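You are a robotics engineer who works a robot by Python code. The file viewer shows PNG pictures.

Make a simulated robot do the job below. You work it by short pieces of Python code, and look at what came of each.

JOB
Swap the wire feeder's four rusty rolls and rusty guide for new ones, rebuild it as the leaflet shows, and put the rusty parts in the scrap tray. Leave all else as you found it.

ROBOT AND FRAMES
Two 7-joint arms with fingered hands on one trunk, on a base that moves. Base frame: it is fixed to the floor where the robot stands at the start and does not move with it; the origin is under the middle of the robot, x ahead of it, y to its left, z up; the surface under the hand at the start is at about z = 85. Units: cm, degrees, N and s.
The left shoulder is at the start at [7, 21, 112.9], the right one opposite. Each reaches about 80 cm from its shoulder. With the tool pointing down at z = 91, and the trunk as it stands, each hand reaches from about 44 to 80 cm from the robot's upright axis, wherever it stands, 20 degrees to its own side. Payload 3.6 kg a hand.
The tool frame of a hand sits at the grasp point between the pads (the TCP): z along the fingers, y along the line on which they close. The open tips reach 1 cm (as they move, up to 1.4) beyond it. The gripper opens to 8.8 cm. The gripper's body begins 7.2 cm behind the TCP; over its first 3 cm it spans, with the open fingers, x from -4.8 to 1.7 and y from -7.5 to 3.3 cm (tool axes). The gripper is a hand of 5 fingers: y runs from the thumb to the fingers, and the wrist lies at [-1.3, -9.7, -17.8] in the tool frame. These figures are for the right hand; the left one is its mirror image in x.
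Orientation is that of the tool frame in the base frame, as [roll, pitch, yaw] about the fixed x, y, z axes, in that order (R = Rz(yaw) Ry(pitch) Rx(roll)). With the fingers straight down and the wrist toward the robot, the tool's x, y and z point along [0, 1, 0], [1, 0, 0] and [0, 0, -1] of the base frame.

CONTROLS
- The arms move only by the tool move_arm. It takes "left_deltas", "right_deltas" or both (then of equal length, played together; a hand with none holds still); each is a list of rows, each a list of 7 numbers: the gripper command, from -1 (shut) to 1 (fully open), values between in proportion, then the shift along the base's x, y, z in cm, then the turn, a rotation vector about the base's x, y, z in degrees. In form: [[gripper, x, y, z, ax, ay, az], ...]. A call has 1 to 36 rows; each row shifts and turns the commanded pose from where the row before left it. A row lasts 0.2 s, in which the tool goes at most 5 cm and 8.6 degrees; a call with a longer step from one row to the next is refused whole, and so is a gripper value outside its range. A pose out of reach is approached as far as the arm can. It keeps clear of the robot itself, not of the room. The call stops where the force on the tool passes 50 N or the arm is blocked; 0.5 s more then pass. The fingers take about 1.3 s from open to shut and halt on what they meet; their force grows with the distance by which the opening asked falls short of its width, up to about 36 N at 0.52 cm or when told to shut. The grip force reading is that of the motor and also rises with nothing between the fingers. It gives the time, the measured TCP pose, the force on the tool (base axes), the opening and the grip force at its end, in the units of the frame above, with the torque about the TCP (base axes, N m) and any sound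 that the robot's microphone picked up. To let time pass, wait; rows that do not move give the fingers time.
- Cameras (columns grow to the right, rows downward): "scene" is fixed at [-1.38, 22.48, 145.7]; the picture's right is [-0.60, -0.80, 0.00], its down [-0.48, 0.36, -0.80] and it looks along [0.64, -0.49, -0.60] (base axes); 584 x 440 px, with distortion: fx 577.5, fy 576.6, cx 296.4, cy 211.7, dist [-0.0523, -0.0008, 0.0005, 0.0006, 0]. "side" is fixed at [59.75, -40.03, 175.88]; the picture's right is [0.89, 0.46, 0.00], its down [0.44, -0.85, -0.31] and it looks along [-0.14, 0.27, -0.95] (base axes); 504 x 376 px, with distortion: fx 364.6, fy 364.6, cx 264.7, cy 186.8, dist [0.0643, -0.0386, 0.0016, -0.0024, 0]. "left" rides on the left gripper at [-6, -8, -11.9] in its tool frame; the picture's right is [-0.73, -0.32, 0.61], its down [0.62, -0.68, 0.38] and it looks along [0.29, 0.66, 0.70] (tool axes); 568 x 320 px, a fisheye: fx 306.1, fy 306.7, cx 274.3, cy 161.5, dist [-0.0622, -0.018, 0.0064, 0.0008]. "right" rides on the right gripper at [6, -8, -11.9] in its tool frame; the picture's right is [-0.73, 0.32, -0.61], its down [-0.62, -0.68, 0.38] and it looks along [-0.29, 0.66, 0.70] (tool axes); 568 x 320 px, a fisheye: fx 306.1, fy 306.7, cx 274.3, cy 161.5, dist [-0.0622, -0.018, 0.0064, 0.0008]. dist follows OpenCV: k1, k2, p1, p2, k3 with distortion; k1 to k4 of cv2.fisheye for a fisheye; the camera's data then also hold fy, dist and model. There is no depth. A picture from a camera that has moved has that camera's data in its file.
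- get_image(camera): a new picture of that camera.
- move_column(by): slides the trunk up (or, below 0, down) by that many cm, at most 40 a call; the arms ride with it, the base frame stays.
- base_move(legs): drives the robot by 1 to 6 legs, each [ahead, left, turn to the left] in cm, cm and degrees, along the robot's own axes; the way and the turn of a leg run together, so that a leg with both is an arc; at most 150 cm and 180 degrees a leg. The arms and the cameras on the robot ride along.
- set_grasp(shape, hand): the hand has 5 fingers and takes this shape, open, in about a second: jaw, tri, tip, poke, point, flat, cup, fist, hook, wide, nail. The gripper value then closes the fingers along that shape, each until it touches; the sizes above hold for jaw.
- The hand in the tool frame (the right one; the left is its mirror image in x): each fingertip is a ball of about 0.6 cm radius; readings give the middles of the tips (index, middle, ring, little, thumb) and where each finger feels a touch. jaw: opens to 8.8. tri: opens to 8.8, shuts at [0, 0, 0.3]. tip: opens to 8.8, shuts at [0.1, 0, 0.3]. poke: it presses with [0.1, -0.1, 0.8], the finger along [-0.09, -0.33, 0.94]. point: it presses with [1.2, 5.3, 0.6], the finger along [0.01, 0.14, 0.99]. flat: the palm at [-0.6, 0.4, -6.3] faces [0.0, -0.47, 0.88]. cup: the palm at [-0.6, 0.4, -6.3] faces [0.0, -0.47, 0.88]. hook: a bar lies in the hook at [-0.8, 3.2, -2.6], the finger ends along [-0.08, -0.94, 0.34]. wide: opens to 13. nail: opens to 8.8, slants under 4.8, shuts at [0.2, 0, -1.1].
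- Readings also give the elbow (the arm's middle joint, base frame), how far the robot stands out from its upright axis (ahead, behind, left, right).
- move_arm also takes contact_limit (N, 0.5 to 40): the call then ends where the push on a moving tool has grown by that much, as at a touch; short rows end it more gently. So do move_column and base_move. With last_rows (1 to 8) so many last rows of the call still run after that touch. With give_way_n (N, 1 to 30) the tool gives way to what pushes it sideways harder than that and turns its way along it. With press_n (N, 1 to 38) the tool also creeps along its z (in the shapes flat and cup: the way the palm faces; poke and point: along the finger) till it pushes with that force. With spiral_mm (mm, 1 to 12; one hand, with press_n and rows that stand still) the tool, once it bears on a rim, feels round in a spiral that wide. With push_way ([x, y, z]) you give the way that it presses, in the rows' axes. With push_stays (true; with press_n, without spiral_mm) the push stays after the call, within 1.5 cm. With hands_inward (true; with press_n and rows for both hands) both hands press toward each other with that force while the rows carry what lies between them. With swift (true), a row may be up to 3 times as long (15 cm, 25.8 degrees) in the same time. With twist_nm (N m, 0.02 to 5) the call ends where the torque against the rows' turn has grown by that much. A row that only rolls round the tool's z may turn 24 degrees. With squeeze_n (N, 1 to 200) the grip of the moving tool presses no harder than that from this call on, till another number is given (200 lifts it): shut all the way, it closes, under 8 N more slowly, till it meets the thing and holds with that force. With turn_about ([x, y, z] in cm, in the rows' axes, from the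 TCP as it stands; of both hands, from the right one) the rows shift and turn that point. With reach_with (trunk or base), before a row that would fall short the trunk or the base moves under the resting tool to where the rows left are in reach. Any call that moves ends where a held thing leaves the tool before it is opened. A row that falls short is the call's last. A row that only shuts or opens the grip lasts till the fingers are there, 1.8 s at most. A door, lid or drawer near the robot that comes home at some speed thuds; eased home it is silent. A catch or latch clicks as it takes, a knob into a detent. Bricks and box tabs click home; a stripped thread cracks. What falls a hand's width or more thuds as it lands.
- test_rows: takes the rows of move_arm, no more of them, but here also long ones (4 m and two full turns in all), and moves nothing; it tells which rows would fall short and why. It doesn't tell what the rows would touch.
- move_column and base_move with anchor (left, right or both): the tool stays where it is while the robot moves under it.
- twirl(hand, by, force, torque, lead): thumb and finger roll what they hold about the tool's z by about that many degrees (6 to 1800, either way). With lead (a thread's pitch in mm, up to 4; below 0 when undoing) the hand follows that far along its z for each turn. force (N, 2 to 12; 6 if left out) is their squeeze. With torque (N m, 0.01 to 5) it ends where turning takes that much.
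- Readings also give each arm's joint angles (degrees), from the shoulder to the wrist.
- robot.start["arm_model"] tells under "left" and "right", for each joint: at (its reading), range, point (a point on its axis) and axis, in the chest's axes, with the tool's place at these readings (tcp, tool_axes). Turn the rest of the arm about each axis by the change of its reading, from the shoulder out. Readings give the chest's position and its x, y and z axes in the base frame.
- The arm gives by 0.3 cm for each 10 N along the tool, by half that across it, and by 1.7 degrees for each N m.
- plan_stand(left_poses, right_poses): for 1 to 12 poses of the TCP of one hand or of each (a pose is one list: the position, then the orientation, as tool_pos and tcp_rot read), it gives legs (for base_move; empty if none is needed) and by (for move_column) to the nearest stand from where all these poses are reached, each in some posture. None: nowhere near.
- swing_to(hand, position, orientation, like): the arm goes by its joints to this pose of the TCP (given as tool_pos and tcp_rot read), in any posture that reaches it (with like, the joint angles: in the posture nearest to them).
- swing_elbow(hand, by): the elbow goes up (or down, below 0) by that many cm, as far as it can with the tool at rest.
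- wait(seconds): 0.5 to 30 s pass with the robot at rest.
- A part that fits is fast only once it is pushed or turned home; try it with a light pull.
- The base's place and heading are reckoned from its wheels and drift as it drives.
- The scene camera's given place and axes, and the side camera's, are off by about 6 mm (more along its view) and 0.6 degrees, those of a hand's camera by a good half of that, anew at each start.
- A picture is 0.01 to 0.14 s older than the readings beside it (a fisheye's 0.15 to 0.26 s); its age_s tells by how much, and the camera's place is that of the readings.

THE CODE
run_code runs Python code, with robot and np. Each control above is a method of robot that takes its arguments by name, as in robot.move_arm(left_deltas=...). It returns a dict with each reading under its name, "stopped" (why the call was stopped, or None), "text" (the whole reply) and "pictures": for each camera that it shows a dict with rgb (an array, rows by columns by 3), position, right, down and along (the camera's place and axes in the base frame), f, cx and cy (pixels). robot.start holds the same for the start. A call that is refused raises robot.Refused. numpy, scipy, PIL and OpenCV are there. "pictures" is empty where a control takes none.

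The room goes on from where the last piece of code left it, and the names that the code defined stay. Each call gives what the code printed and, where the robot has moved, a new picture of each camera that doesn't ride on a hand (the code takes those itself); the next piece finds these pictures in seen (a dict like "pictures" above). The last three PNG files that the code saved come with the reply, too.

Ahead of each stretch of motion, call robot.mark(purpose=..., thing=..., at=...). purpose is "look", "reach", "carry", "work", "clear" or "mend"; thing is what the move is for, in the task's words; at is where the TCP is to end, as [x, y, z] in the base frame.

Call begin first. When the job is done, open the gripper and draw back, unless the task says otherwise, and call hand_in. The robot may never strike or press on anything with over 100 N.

Request:
begin()

```text
The code runs in /workdir/runs/start0.
clock: 0.0
left_tool_pos: [56.77, 2.41, 108.76]
left_tcp_rot: [-179.9, -0.2, 90.0]
left_wrist_force: [-0.7, -0.7, 0.7]
left_wrist_torque: [0.02, -0.02, -0.02]
left_width: 8.76
left_finger_force: 0.1
left_shape: jaw
left_fingertips: [[-0.53, 4.94, 0.19], [0.93, 4.97, 0.33], [2.28, 5.01, 0.05], [3.6, 4.85, -1.55], [-0.02, -5.04, 0.1]]
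left_joint angles: [112.4, 22.4, -94.3, 92.5, 75.8, -80.9, 71.7]
left_elbow: [34.08, 30.05, 124.04]
right_tool_pos: [39.77, -40.81, 105.77]
right_tcp_rot: [-179.9, -0.2, 90.1]
right_wrist_force: [0.1, -0.1, -0.6]
right_wrist_torque: [-0.04, -0.03, 0.02]
right_width: 8.74
right_finger_force: 0.1
right_shape: jaw
right_fingertips: [[0.49, 4.88, 0.16], [-0.96, 5.03, 0.31], [-2.31, 4.99, -0.01], [-3.58, 4.8, -1.56], [-0.06, -5.04, 0.1]]
right_joint angles: [-55.7, 79.8, 81.9, 125.4, 84.1, -81.0, 25.6]
right_elbow: [4.91, -51.64, 111.18]
trunk travel left (down, up): [-66.4, 27.5]
robot x, y, heading: [-0.08, -0.09, 0.1]
stands out: [63.2, 26.7, 36.1, 58.2]
chest position: [0.35, -0.12, 112.76]
chest axes: [[1.0, 0.0, -0.0023], [0.0, 1.0, 0.0013], [0.0023, -0.0013, 1.0]]
at 0 s; pictures: scene, side
```

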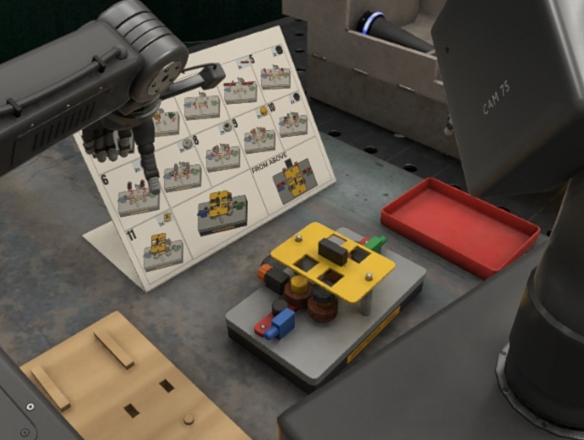

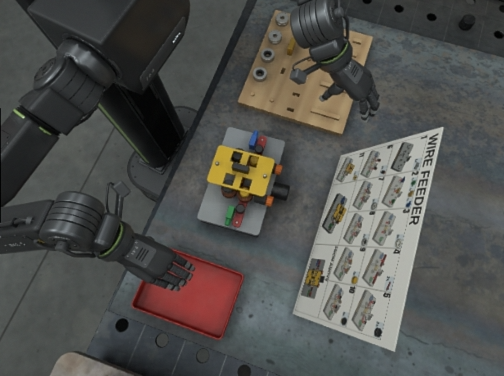

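```python
from PIL import Image
import cv2, os
print(os.getcwd())
print(robot.start.keys())
P={}
for c in ['scene','side','left','right']:
    r=robot.get_image(camera=c)
    P[c]=r['pictures'][c]
    print(c,{k:(v if k!='rgb' else v.shape) for k,v in P[c].items()})
def up(img,box,s,name):
    im=Image.fromarray(img)
    if box: im=im.crop(box)
    im=im.resize((int(im.width*s),int(im.height*s)),Image.LANCZOS); im.save(name)
up(P['left']['rgb'],None,2,'l.png')
up(P['right']['rgb'],None,2,'r.png')
up(P['scene']['rgb'],None,2.5,'s.png')
print(robot.start['arm_model'])
```

```text
/workdir/runs/start0
dict_keys(['stopped', 'text', 'clock', 'left_tool_pos', 'left_tcp_rot', 'left_wrist_force', 'left_wrist_torque', 'left_width', 'left_finger_force', 'left_shape', 'left_fingertips', 'left_joint angles', 'left_elbow', 'right_tool_pos', 'right_tcp_rot', 'right_wrist_force', 'right_wrist_torque', 'right_width', 'right_finger_force', 'right_shape', 'right_fingertips', 'right_joint angles', 'right_elbow', 'trunk travel left (down, up)', 'robot x, y, heading', 'stands out', 'chest position', 'chest axes', 'pictures', 'arm_model'])
scene {'position': array([ -1.38,  22.48, 145.7 ]), 'right': array([-0.6047, -0.7965,  0.    ]), 'down': array([-0.4755,  0.361 , -0.8022]), 'along': array([ 0.6389, -0.4851, -0.5971]), 'f': 577.5, 'cx': 296.4, 'cy': 211.7, 'fy': 576.6, 'dist': array([-0.0523, -0.0008,  0.0005,  0.0006,  0.    ]), 'model': 'radial', 'age_s': 0.08, 'rgb': (440, 584, 3)}
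side {'position': array([ 59.75, -40.03, 175.88]), 'right': array([0.8888, 0.4583, 0.    ]), 'down': array([ 0.4364, -0.8461, -0.306 ]), 'along': array([-0.1402,  0.2719, -0.952 ]), 'f': 364.6, 'cx': 264.7, 'cy': 186.8, 'fy': 364.6, 'dist': array([ 0.0643, -0.0386,  0.0016, -0.0024,  0.    ]), 'model': 'radial', 'age_s': 0.042, 'rgb': (376, 504, 3)}
left {'position': array([ 48.87,  -3.55, 120.74]), 'right': array([-0.3236, -0.7253, -0.6076]), 'down': array([-0.6812,  0.6243, -0.3824]), 'along': array([ 0.6568,  0.2901, -0.6961]), 'f': 306.1, 'cx': 274.3, 'cy': 161.5, 'fy': 306.7, 'dist': array([-0.0622, -0.018 ,  0.0064,  0.0008]), 'model': 'fisheye', 'age_s': 0.241, 'rgb': (320, 568, 3)}
right {'position': array([ 31.65, -34.7 , 117.64]), 'right': array([ 0.3219, -0.7262,  0.6074]), 'down': array([-0.681 , -0.6234, -0.3842]), 'along': array([ 0.6577, -0.2899, -0.6952]), 'f': 306.1, 'cx': 274.3, 'cy': 161.5, 'fy': 306.7, 'dist': array([-0.0622, -0.018 ,  0.0064,  0.0008]), 'model': 'fisheye', 'age_s': 0.249, 'rgb': (320, 568, 3)}
{'left': {'at': [112.36, 22.44, -94.26, 92.49, 75.82, -80.89, 71.71], 'range': [[-66.0, 170.0], [-23.0, 147.0], [-147.0, 147.0], [2.0, 144.0], [-164.0, 164.0], [-81.0, 81.0], [-172.0, 172.0]], 'point': [[6.74, 14.39, 0.01], [6.74, 21.18, 0.0], [14.6, 24.7, 3.25], [34.05, 30.22, 11.06], [39.77, 22.48, 12.68], [46.56, 3.92, 13.92], [49.89, 3.91, 9.54]], 'axis': [[0.0, -1.0, 0.0013], [-0.3824, 0.0012, 0.924], [-0.854, -0.3822, -0.353], [0.3552, 0.0674, -0.9324], [-0.3426, 0.9374, -0.0627], [-0.7562, -0.3148, -0.5736], [-0.6047, 0.0012, 0.7965]], 'slides': [False, False, False, False, False, False, False], 'tcp': [56.31, 2.63, -3.83], 'tool_axes': [[-0.0001, 1.0, -0.0016], [1.0, 0.0001, 0.0036], [0.0036, -0.0016, -1.0]]}, 'right': {'at': [-55.68, 79.79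, 81.95, 125.39, 84.1, -80.96, 25.59], 'range': [[-66.0, 170.0], [-23.0, 147.0], [-147.0, 147.0], [2.0, 144.0], [-164.0, 164.0], [-81.0, 81.0], [-172.0, 172.0]], 'point': [[6.74, -14.08, 0.05], [6.74, -20.88, 0.06], [5.4, -29.94, -0.85], [4.83, -51.58, -1.71], [13.47, -50.23, 2.64], [29.39, -41.77, 10.81], [32.72, -41.77, 6.43]], 'axis': [[0.0, -1.0, 0.0013], [-0.5657, 0.0011, 0.8246], [-0.1462, -0.9843, -0.099], [-0.4464, -0.0236, 0.8945], [0.8044, 0.4274, 0.4127], [0.3441, -0.9014, 0.2628], [0.6047, -0.0014, -0.7965]], 'slides': [False, False, False, False, False, False, False], 'tcp': [39.15, -40.54, -6.94], 'tool_axes': [[0.0, 1.0, -0.0018], [1.0, 0.0, 0.0036], [0.0036, -0.0018, -1.0]]}}
at 0 s; pictures: l.png, r.png, s.png
```

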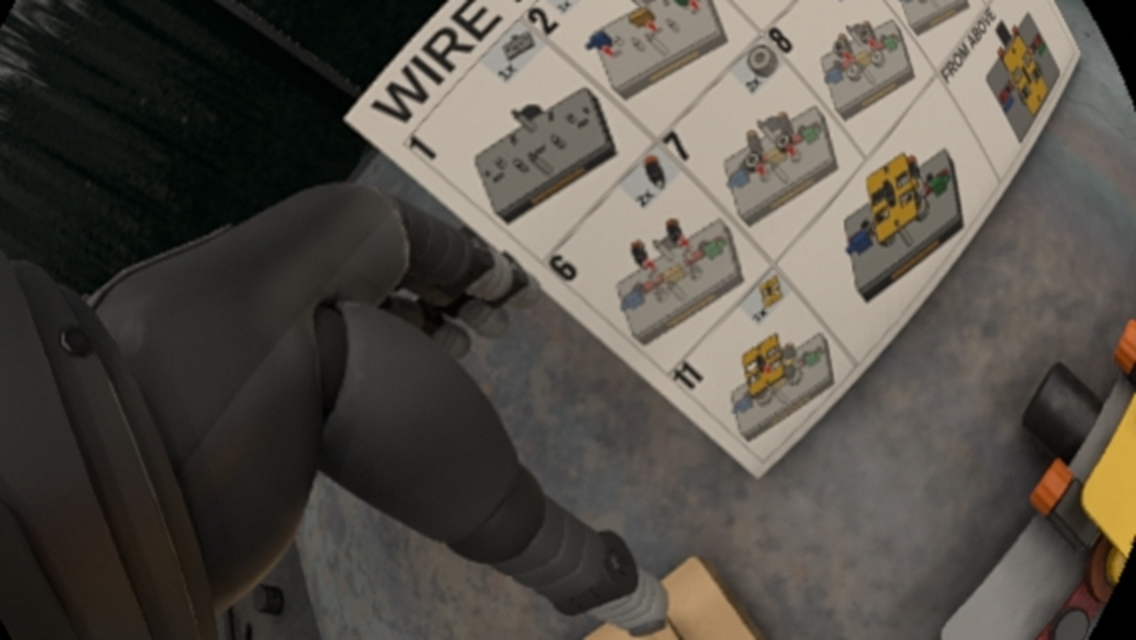

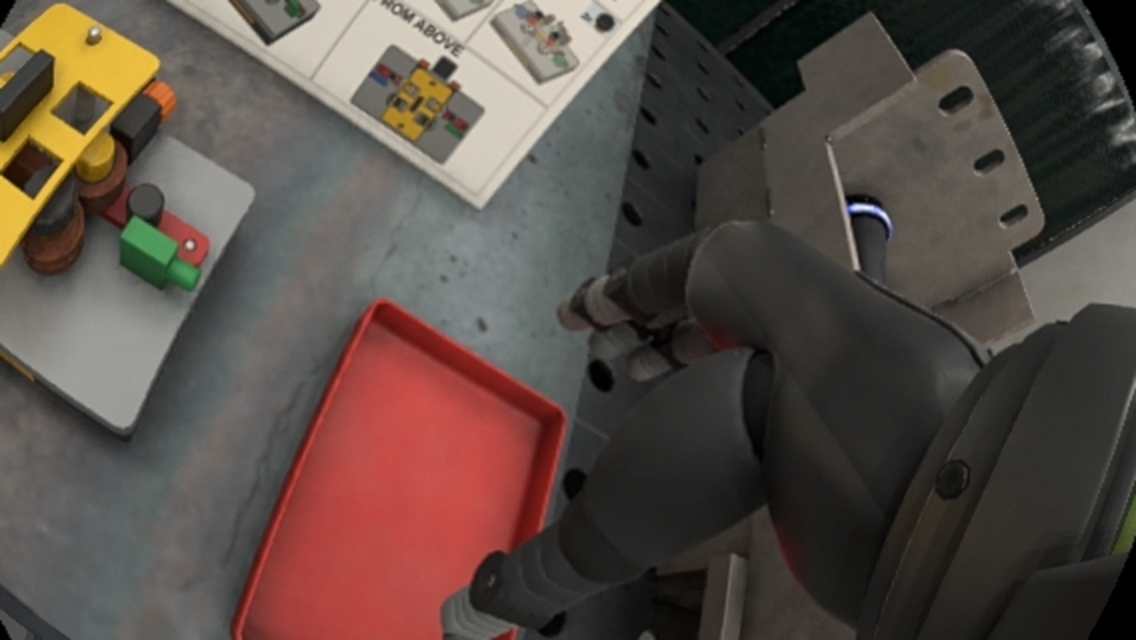

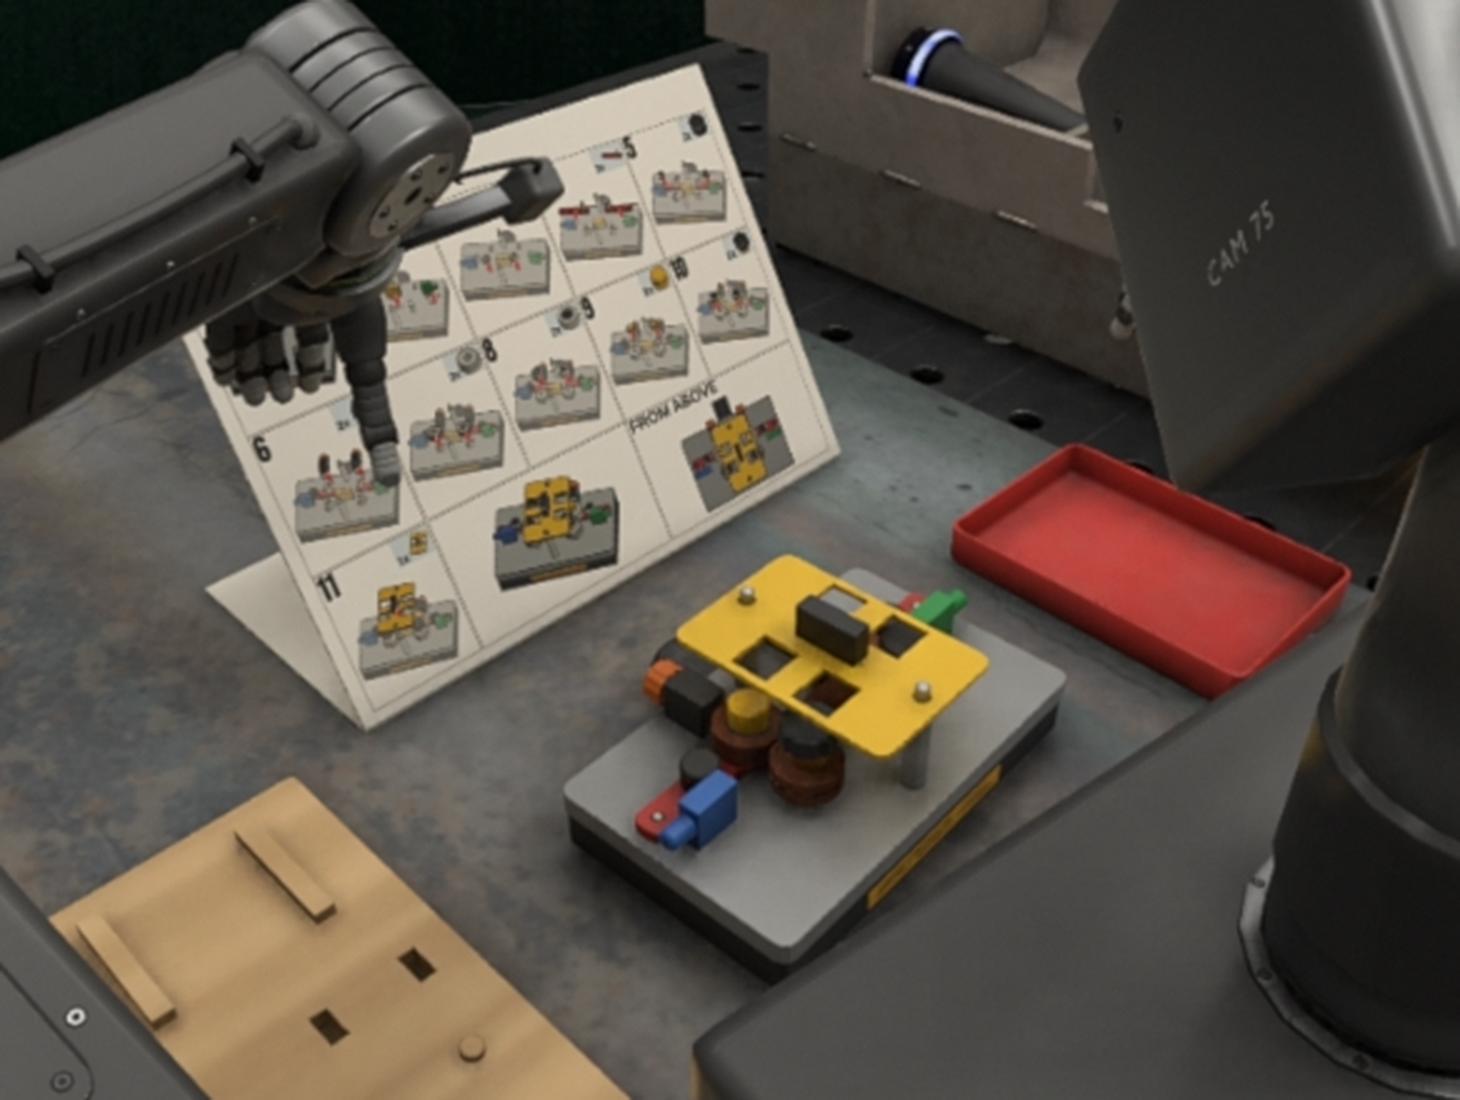

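```python
up(P['side']['rgb'],(180,110,310,250),8,'a.png')
up(P['side']['rgb'],(225,0,390,145),7,'b.png')
im=Image.fromarray(P['side']['rgb']).crop((280,115,455,360)).resize((175*6,245*6),Image.LANCZOS).rotate(100,expand=True,resample=Image.BICUBIC); im.save('c.png')
```

```text
at 0 s; pictures: a.png, b.png, c.png
```

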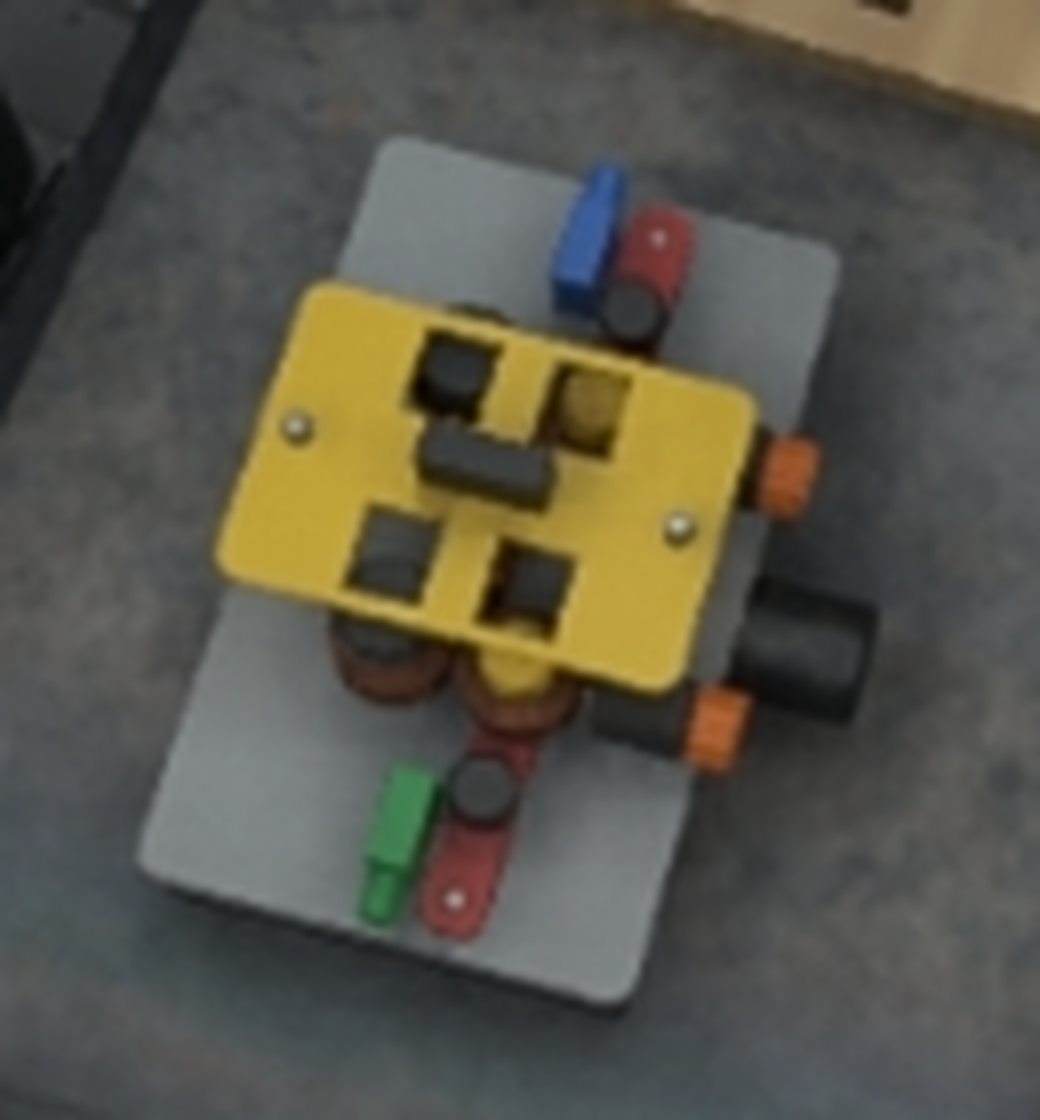

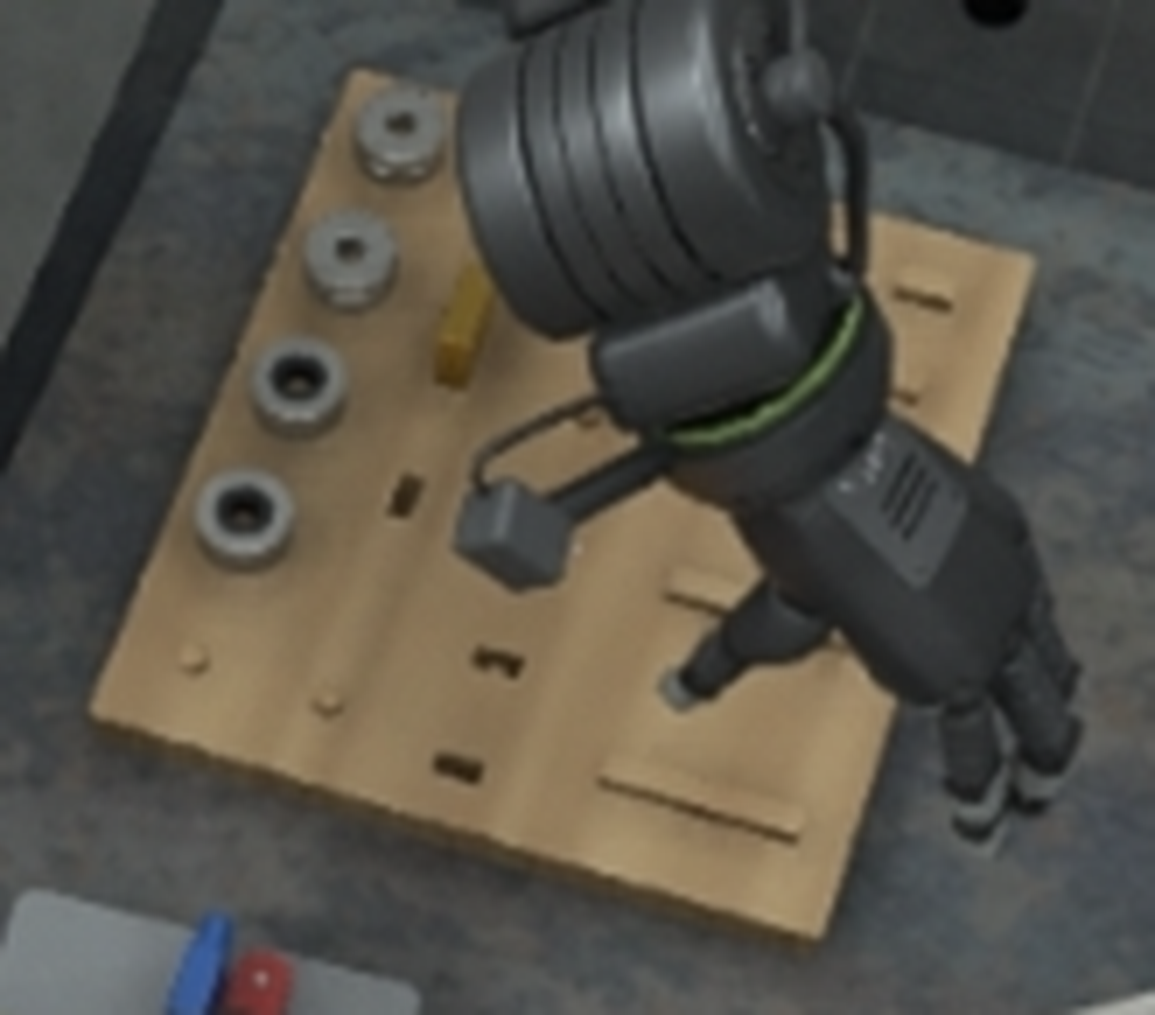

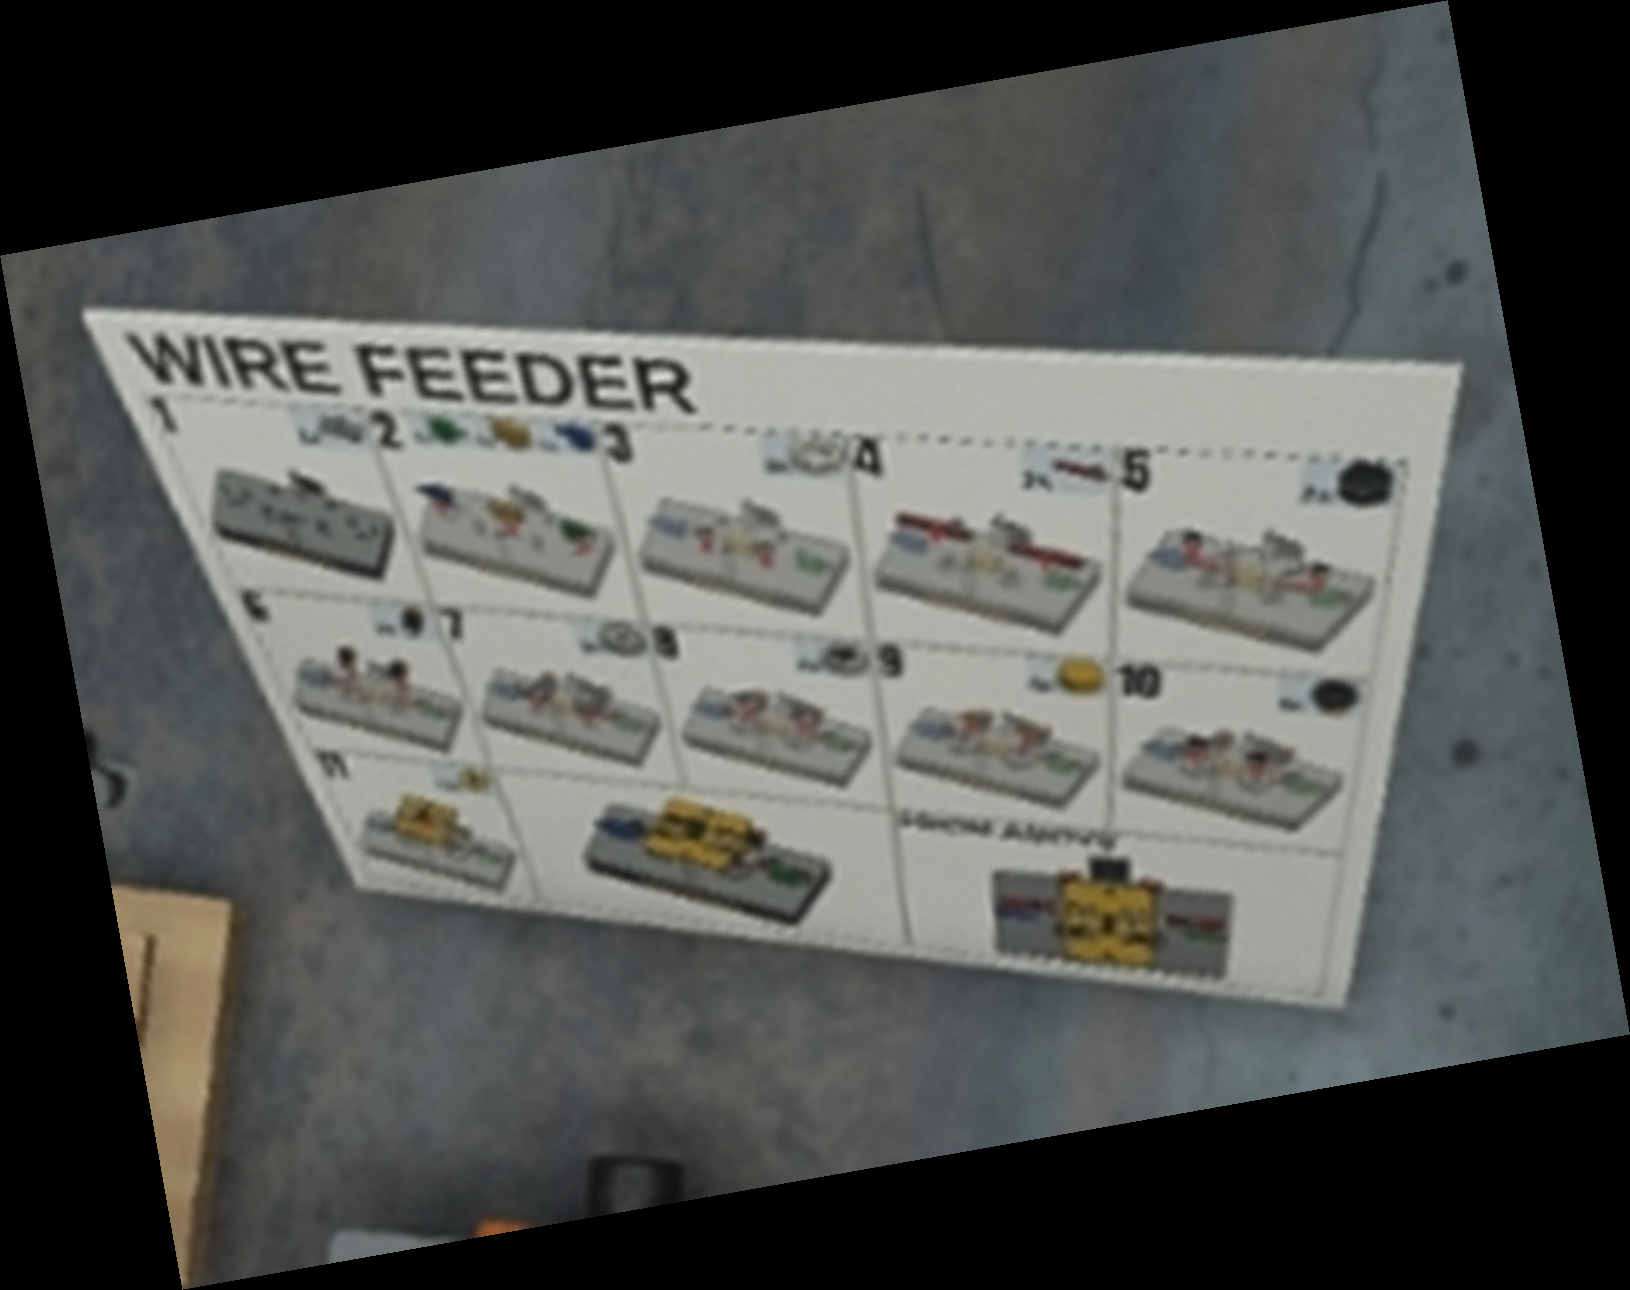

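```python
from scipy.spatial.transform import Rotation as Rot
from scipy.optimize import least_squares
def Kd(c): return np.array([[c['f'],0,c['cx']],[0,c['fy'],c['cy']],[0,0,1.]]), np.array(c['dist'],float)
def Rc(c):
    M=np.array([c['right'],c['down'],c['along']],float)
    u,s,vt=np.linalg.svd(M); return u@vt
def proj(c,X):
    X=np.atleast_2d(np.array(X,float)); q=(X-c['position'])@Rc(c).T
    K,d=Kd(c)
    if c['model']=='fisheye':
        r=np.hypot(q[:,0],q[:,1]); th=np.arctan2(r,q[:,2])
        td=th*(1+d[0]*th**2+d[1]*th**4+d[2]*th**6+d[3]*th**8)
        x=q[:,0]/np.maximum(r,1e-9)*td; y=q[:,1]/np.maximum(r,1e-9)*td
    else:
        a=q[:,0]/q[:,2]; b=q[:,1]/q[:,2]; r2=a*a+b*b
        k=1+d[0]*r2+d[1]*r2**2+d[4]*r2**3
        x=a*k+2*d[2]*a*b+d[3]*(r2+2*a*a); y=b*k+d[2]*(r2+2*b*b)+2*d[3]*a*b
    return np.stack([K[0,0]*x+K[0,2],K[1,1]*y+K[1,2]],1)
def ray(c,uv):
    K,d=Kd(c); p=np.array(uv,float).reshape(-1,1,2)
    if c['model']=='fisheye': n=cv2.fisheye.undistortPoints(p,K,d)
    else: n=cv2.undistortPoints(p,K,d)
    n=n.reshape(-1,2); v=np.c_[n,np.ones(len(n))]@Rc(c)
    v=v/np.linalg.norm(v,axis=1,keepdims=True)
    return v[0] if len(v)==1 else v
def onz(c,uv,z):
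    v=ray(c,uv); return c['position']+v*(z-c['position'][2])/v[2]
def tri(*obs):
    A=np.zeros((3,3)); b=np.zeros(3)
    for c,uv in obs:
        v=ray(c,uv); M=np.eye(3)-np.outer(v,v); A+=M; b+=M@c['position']
    X=np.linalg.solve(A,b)
    e=[np.linalg.norm(np.cross(X-c['position'],ray(c,uv))) for c,uv in obs]
    return X.round(2),np.round(e,2)
def avg(cam,n=12):
    ims=[];
    for i in range(n):
        p=robot.get_image(camera=cam)['pictures'][cam]; ims.append(p['rgb'].astype(np.float32))
    q=dict(p); q['rgb']=np.clip(np.mean(ims,0)+.5,0,255).astype(np.uint8); q['sd']=np.std(ims,0).mean()
    return q
A0={c:avg(c) for c in ['scene','side','left','right']}
print([A0[c]['sd'] for c in A0])
sc,sd=A0['scene'],A0['side']
def warp(c,O,U,V,w,h,s):
    # plane O + u*U + v*V ; s px per cm
    uu,vv=np.meshgrid(np.arange(int(w*s))/s,np.arange(int(h*s))/s)
    X=np.array(O)+uu[...,None]*np.array(U)+vv[...,None]*np.array(V)
    p=proj(c,X.reshape(-1,3)).reshape(uu.shape+(2,)).astype(np.float32)
    return cv2.remap(c['rgb'],p[...,0],p[...,1],cv2.INTER_CUBIC)
def S(u,v): return ((u+.5)/2.5-.5,(v+.5)/2.5-.5)
def Sa(u,v): return (180+(u+.5)/8-.5,110+(v+.5)/8-.5)
print('BL',tri((sc,S(367,728)),(sd,(340,149.5))))
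print('BR',tri((sc,S(840,455)),(sd,(292.5,314.5))))
print('TR',tri((sc,S(699,63)),(sd,(395.5,351))))
print('pin near',tri((sc,S(922,688)),(sd,Sa(296,425))))
print('pin far',tri((sc,S(746,593)),(sd,Sa(679,525))))
print('arm pin L',tri((sc,S(657,817)),(sd,Sa(658,238))))
print('knob L',tri((sc,S(700,762)),(sd,Sa(633,310))))
print('ycap L',tri((sc,S(748,701)),(sd,Sa(592,398))))
print('handle',tri((sc,S(832,614)),(sd,Sa(487,458))))
```

```text
[np.float32(0.72998697), np.float32(0.71821684), np.float32(2.5801609), np.float32(3.3518186)]
BL (array([59.53,  3.64, 86.85]), array([0.13, 0.13]))
BR (array([ 66.66, -38.78,  84.88]), array([0.19, 0.19]))
TR (array([ 81.46, -36.54, 111.49]), array([0.05, 0.05]))
pin near (array([ 35.42, -17.03,  96.2 ]), array([0.19, 0.19]))
pin far (array([ 46.78, -14.62,  96.15]), array([0.19, 0.19]))
arm pin L (array([40.77, -4.4 , 90.42]), array([0.22, 0.22]))
knob L (array([41.5 , -7.58, 91.83]), array([0.16, 0.16]))
ycap L (array([ 42.16, -11.3 ,  93.49]), array([0.25, 0.25]))
handle (array([ 41.21, -15.88,  97.76]), array([0.15, 0.15]))
at 0 s; pictures: none, as the robot has not moved
```

```python
BR=np.array([66.66,-38.78,84.95]); TR=np.array([81.46,-36.54,111.49])
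BL=onz(sc,S(367,728),85.0); print(BL, proj(sd,BL))
U=(BR-BL)/np.linalg.norm(BR-BL); V=(BR-TR); V=V-U*(V@U); H=np.linalg.norm(V); V/=H; W=np.linalg.norm(BR-BL); print(U,V,W,H)
O=BL-V*H
for n,c in [('a',sc),('b',A0['left']),('c',sd)]:
    Image.fromarray(warp(c,O,U,V,W,H,38)).save(n+'.png')
```

```text
[61.31900524  2.96666431 85.        ] [[343.31654479 157.4150852 ]]
[ 0.12690377 -0.99191432 -0.00118802] [-0.48732128 -0.06130375 -0.87106821] 42.08696598297305 30.467825542594255
at 0 s; pictures: a.png, b.png, c.png
```

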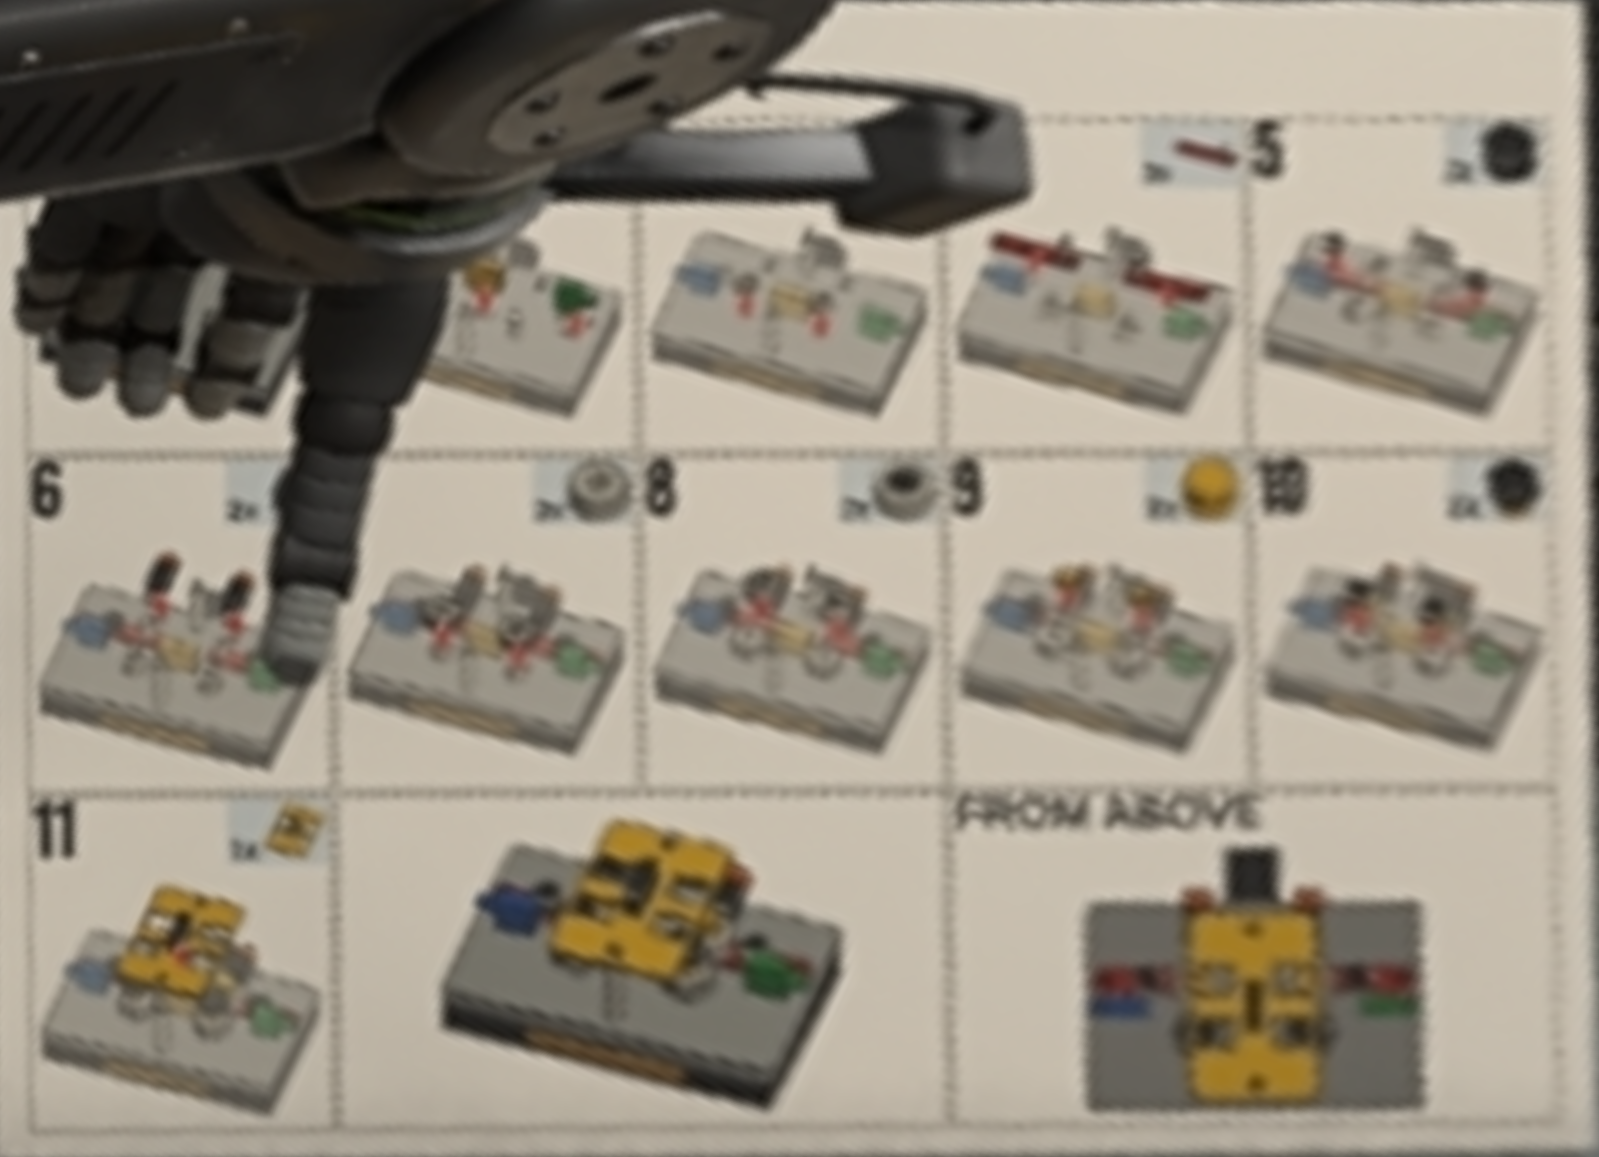

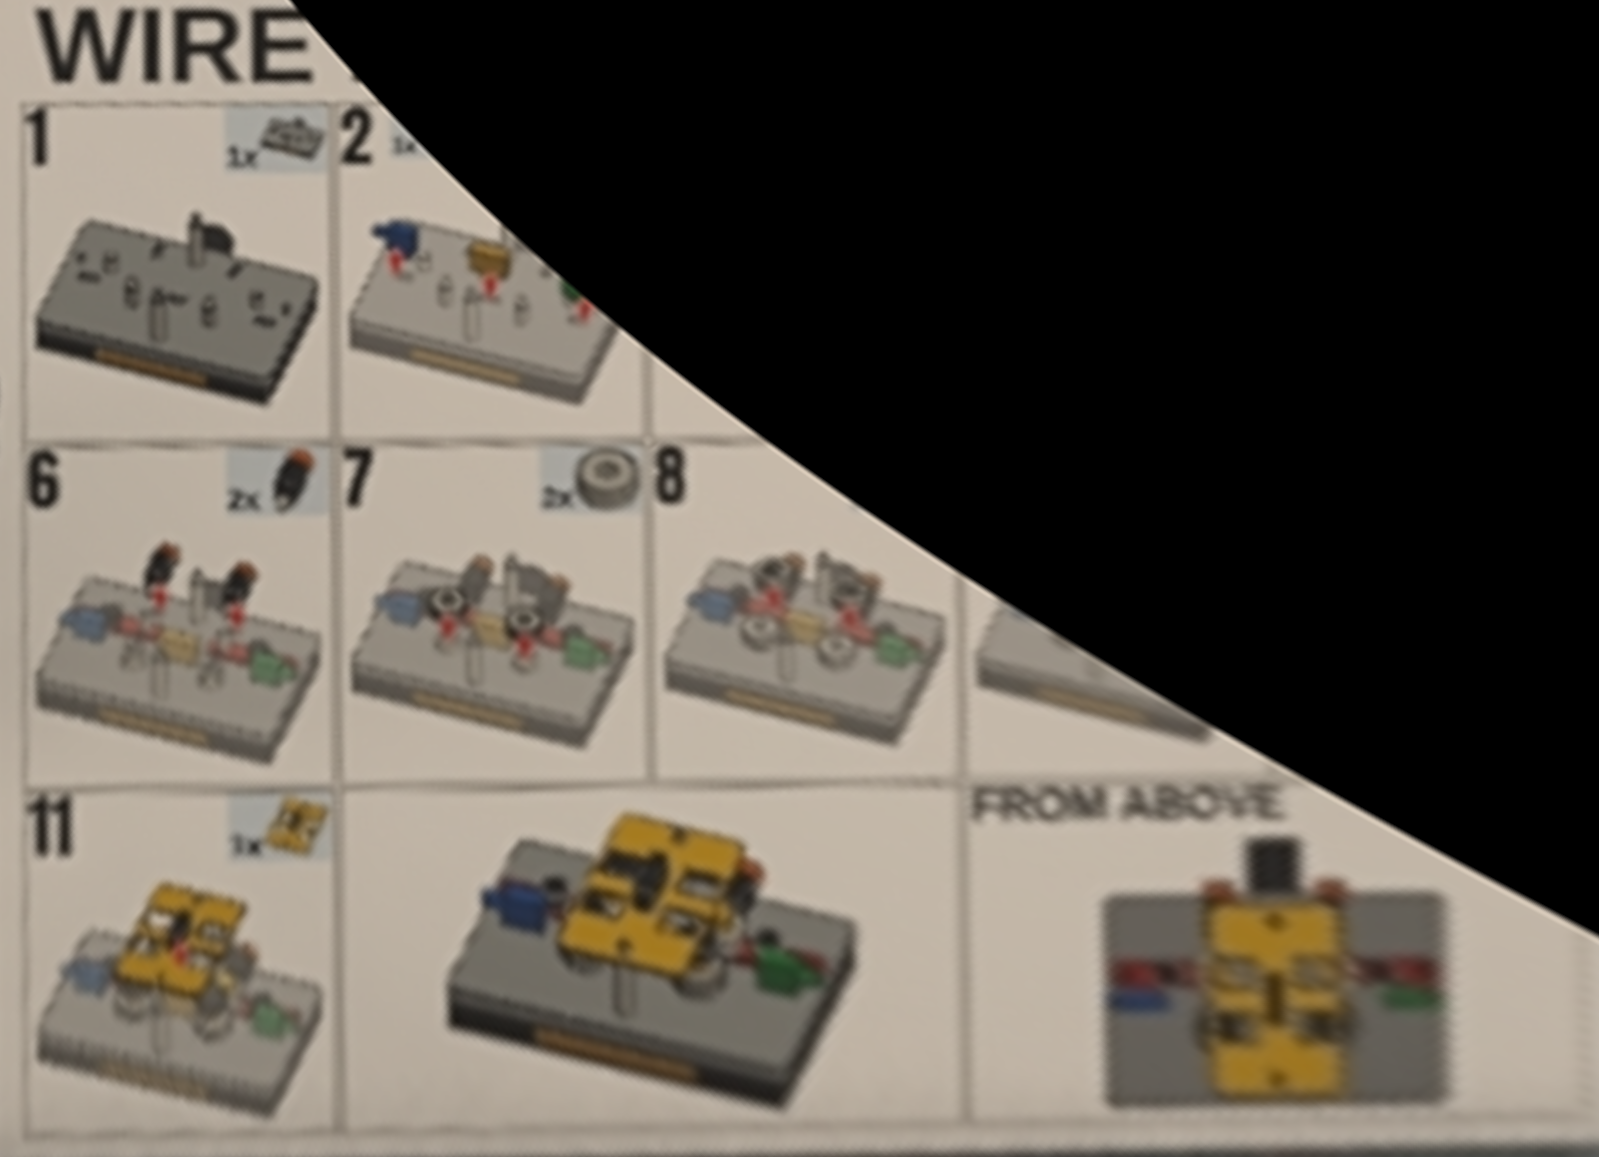

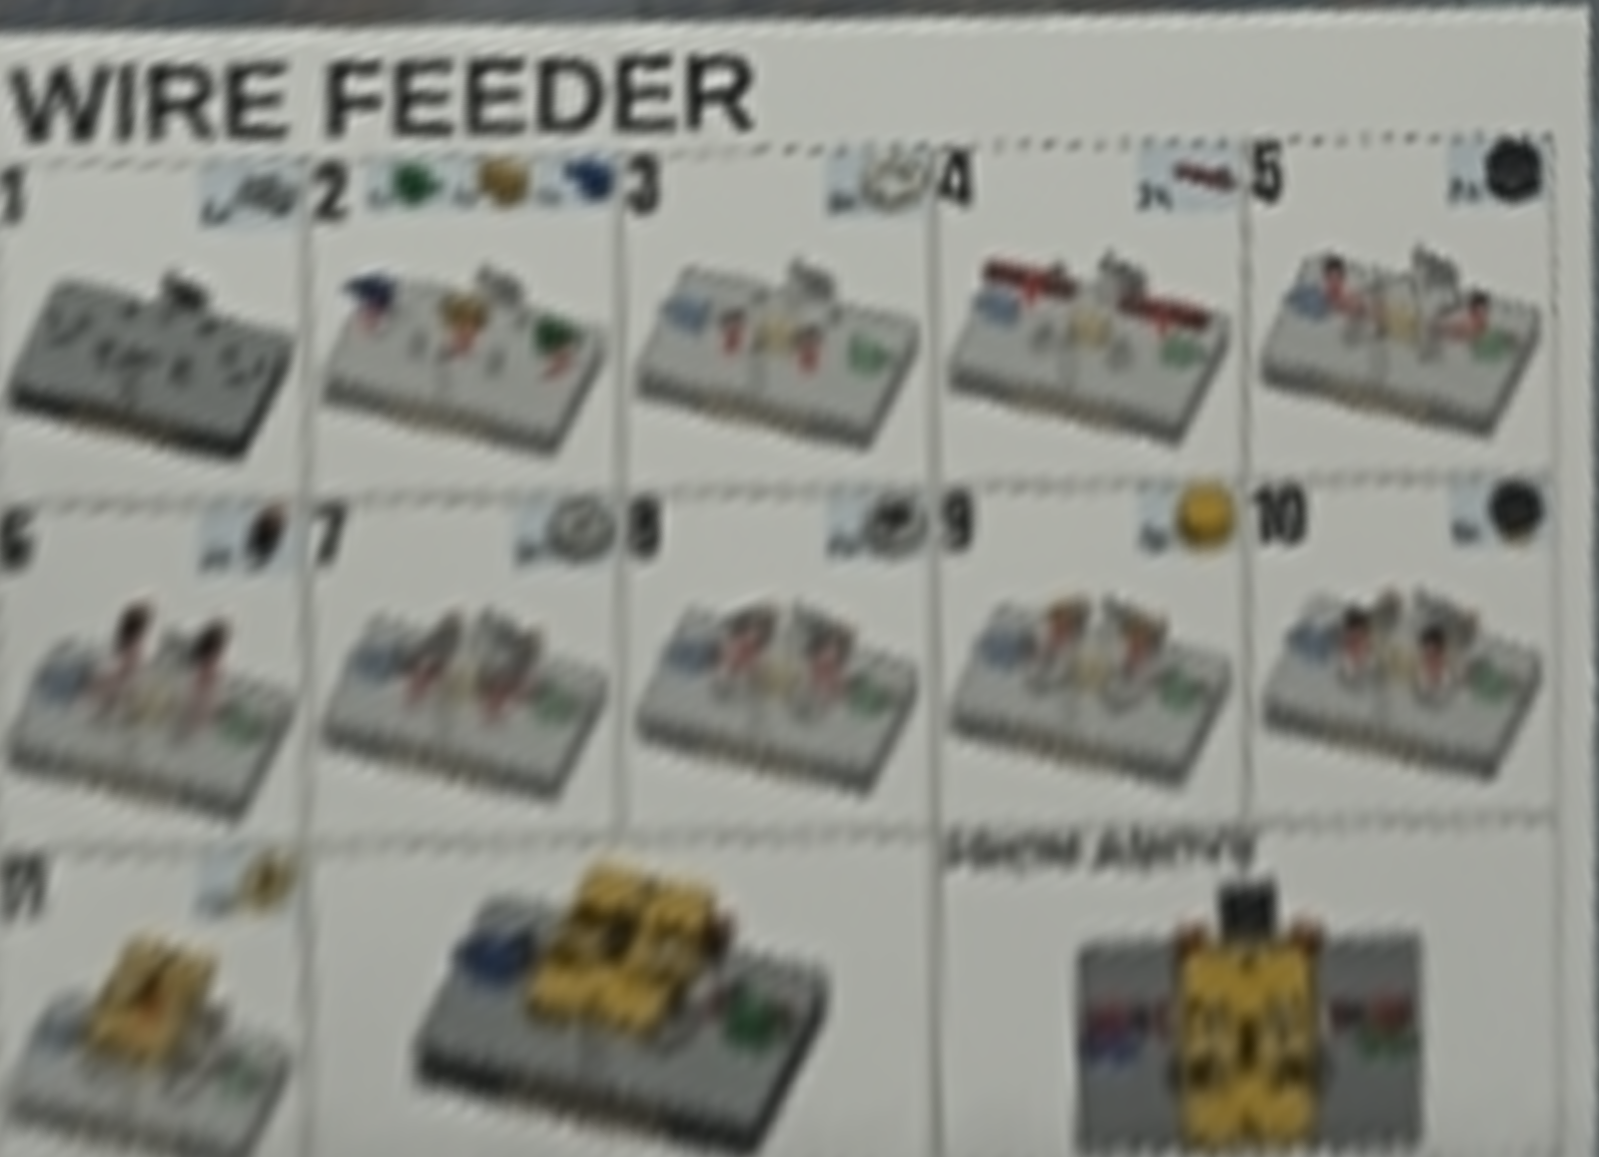

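```python
def Sb(u,v): return (225+(u+.5)/7-.5,0+(v+.5)/7-.5)
print('slot1',tri((sc,S(417,964)),(sd,Sb(458,768))))
print('slot2',tri((sc,S(329,1026)),(sd,Sb(498,661))))
print('peg',tri((sc,S(472,1046)),(sd,Sb(328,698))))
print('board corner',tri((sc,S(294,778)),(sd,Sb(822,938))))
print('tray c',tri((sc,S(1073,445)),(sd,(244,274.5))), tri((sc,S(1350,573)),(sd,(132,305))))
def ortho(c,x0,x1,y0,y1,z,s,grid=5):
    # up = +x, left = +y
    im=warp(c,[x1,y1,z],[0,-1,0],[-1,0,0],y1-y0,x1-x0,s).copy()
    for x in range(int(np.ceil(x0/grid))*grid,int(x1)+1,grid):
        r=int((x1-x)*s); cv2.line(im,(0,r),(12,r),(0,255,255),1); cv2.putText(im,str(x),(14,r+4),0,.45,(0,255,255),1)
        for y in range(int(np.ceil(y0/grid))*grid,int(y1)+1,grid):
            cv2.drawMarker(im,(int((y1-y)*s),r),(0,255,255),0,7,1)
    for y in range(int(np.ceil(y0/grid))*grid,int(y1)+1,grid):
        cv2.putText(im,str(y),(int((y1-y)*s)-8,14),0,.45,(0,255,255),1)
    return im
Image.fromarray(ortho(sd,20,70,-62,40,86.2,15)).save('a.png')
up(sc['rgb'],(215,205,435,395),6,'b.png')
up(A0['right']['rgb'],(0,0,160,230),6,'c.png')
```

```text
slot1 (array([42.69,  8.67, 86.85]), array([0.22, 0.22]))
slot2 (array([41.99, 13.66, 86.88]), array([0.2, 0.2]))
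peg (array([36.82,  8.86, 87.22]), array([0.18, 0.18]))
board corner (array([58.27,  8.47, 86.69]), array([0.12, 0.12]))
tray c (array([ 50.13, -38.85,  94.88]), array([3.63, 3.63])) (array([ 32.97, -53.6 ,  87.61]), array([0.07, 0.07]))
at 0 s; pictures: a.png, b.png, c.png
```

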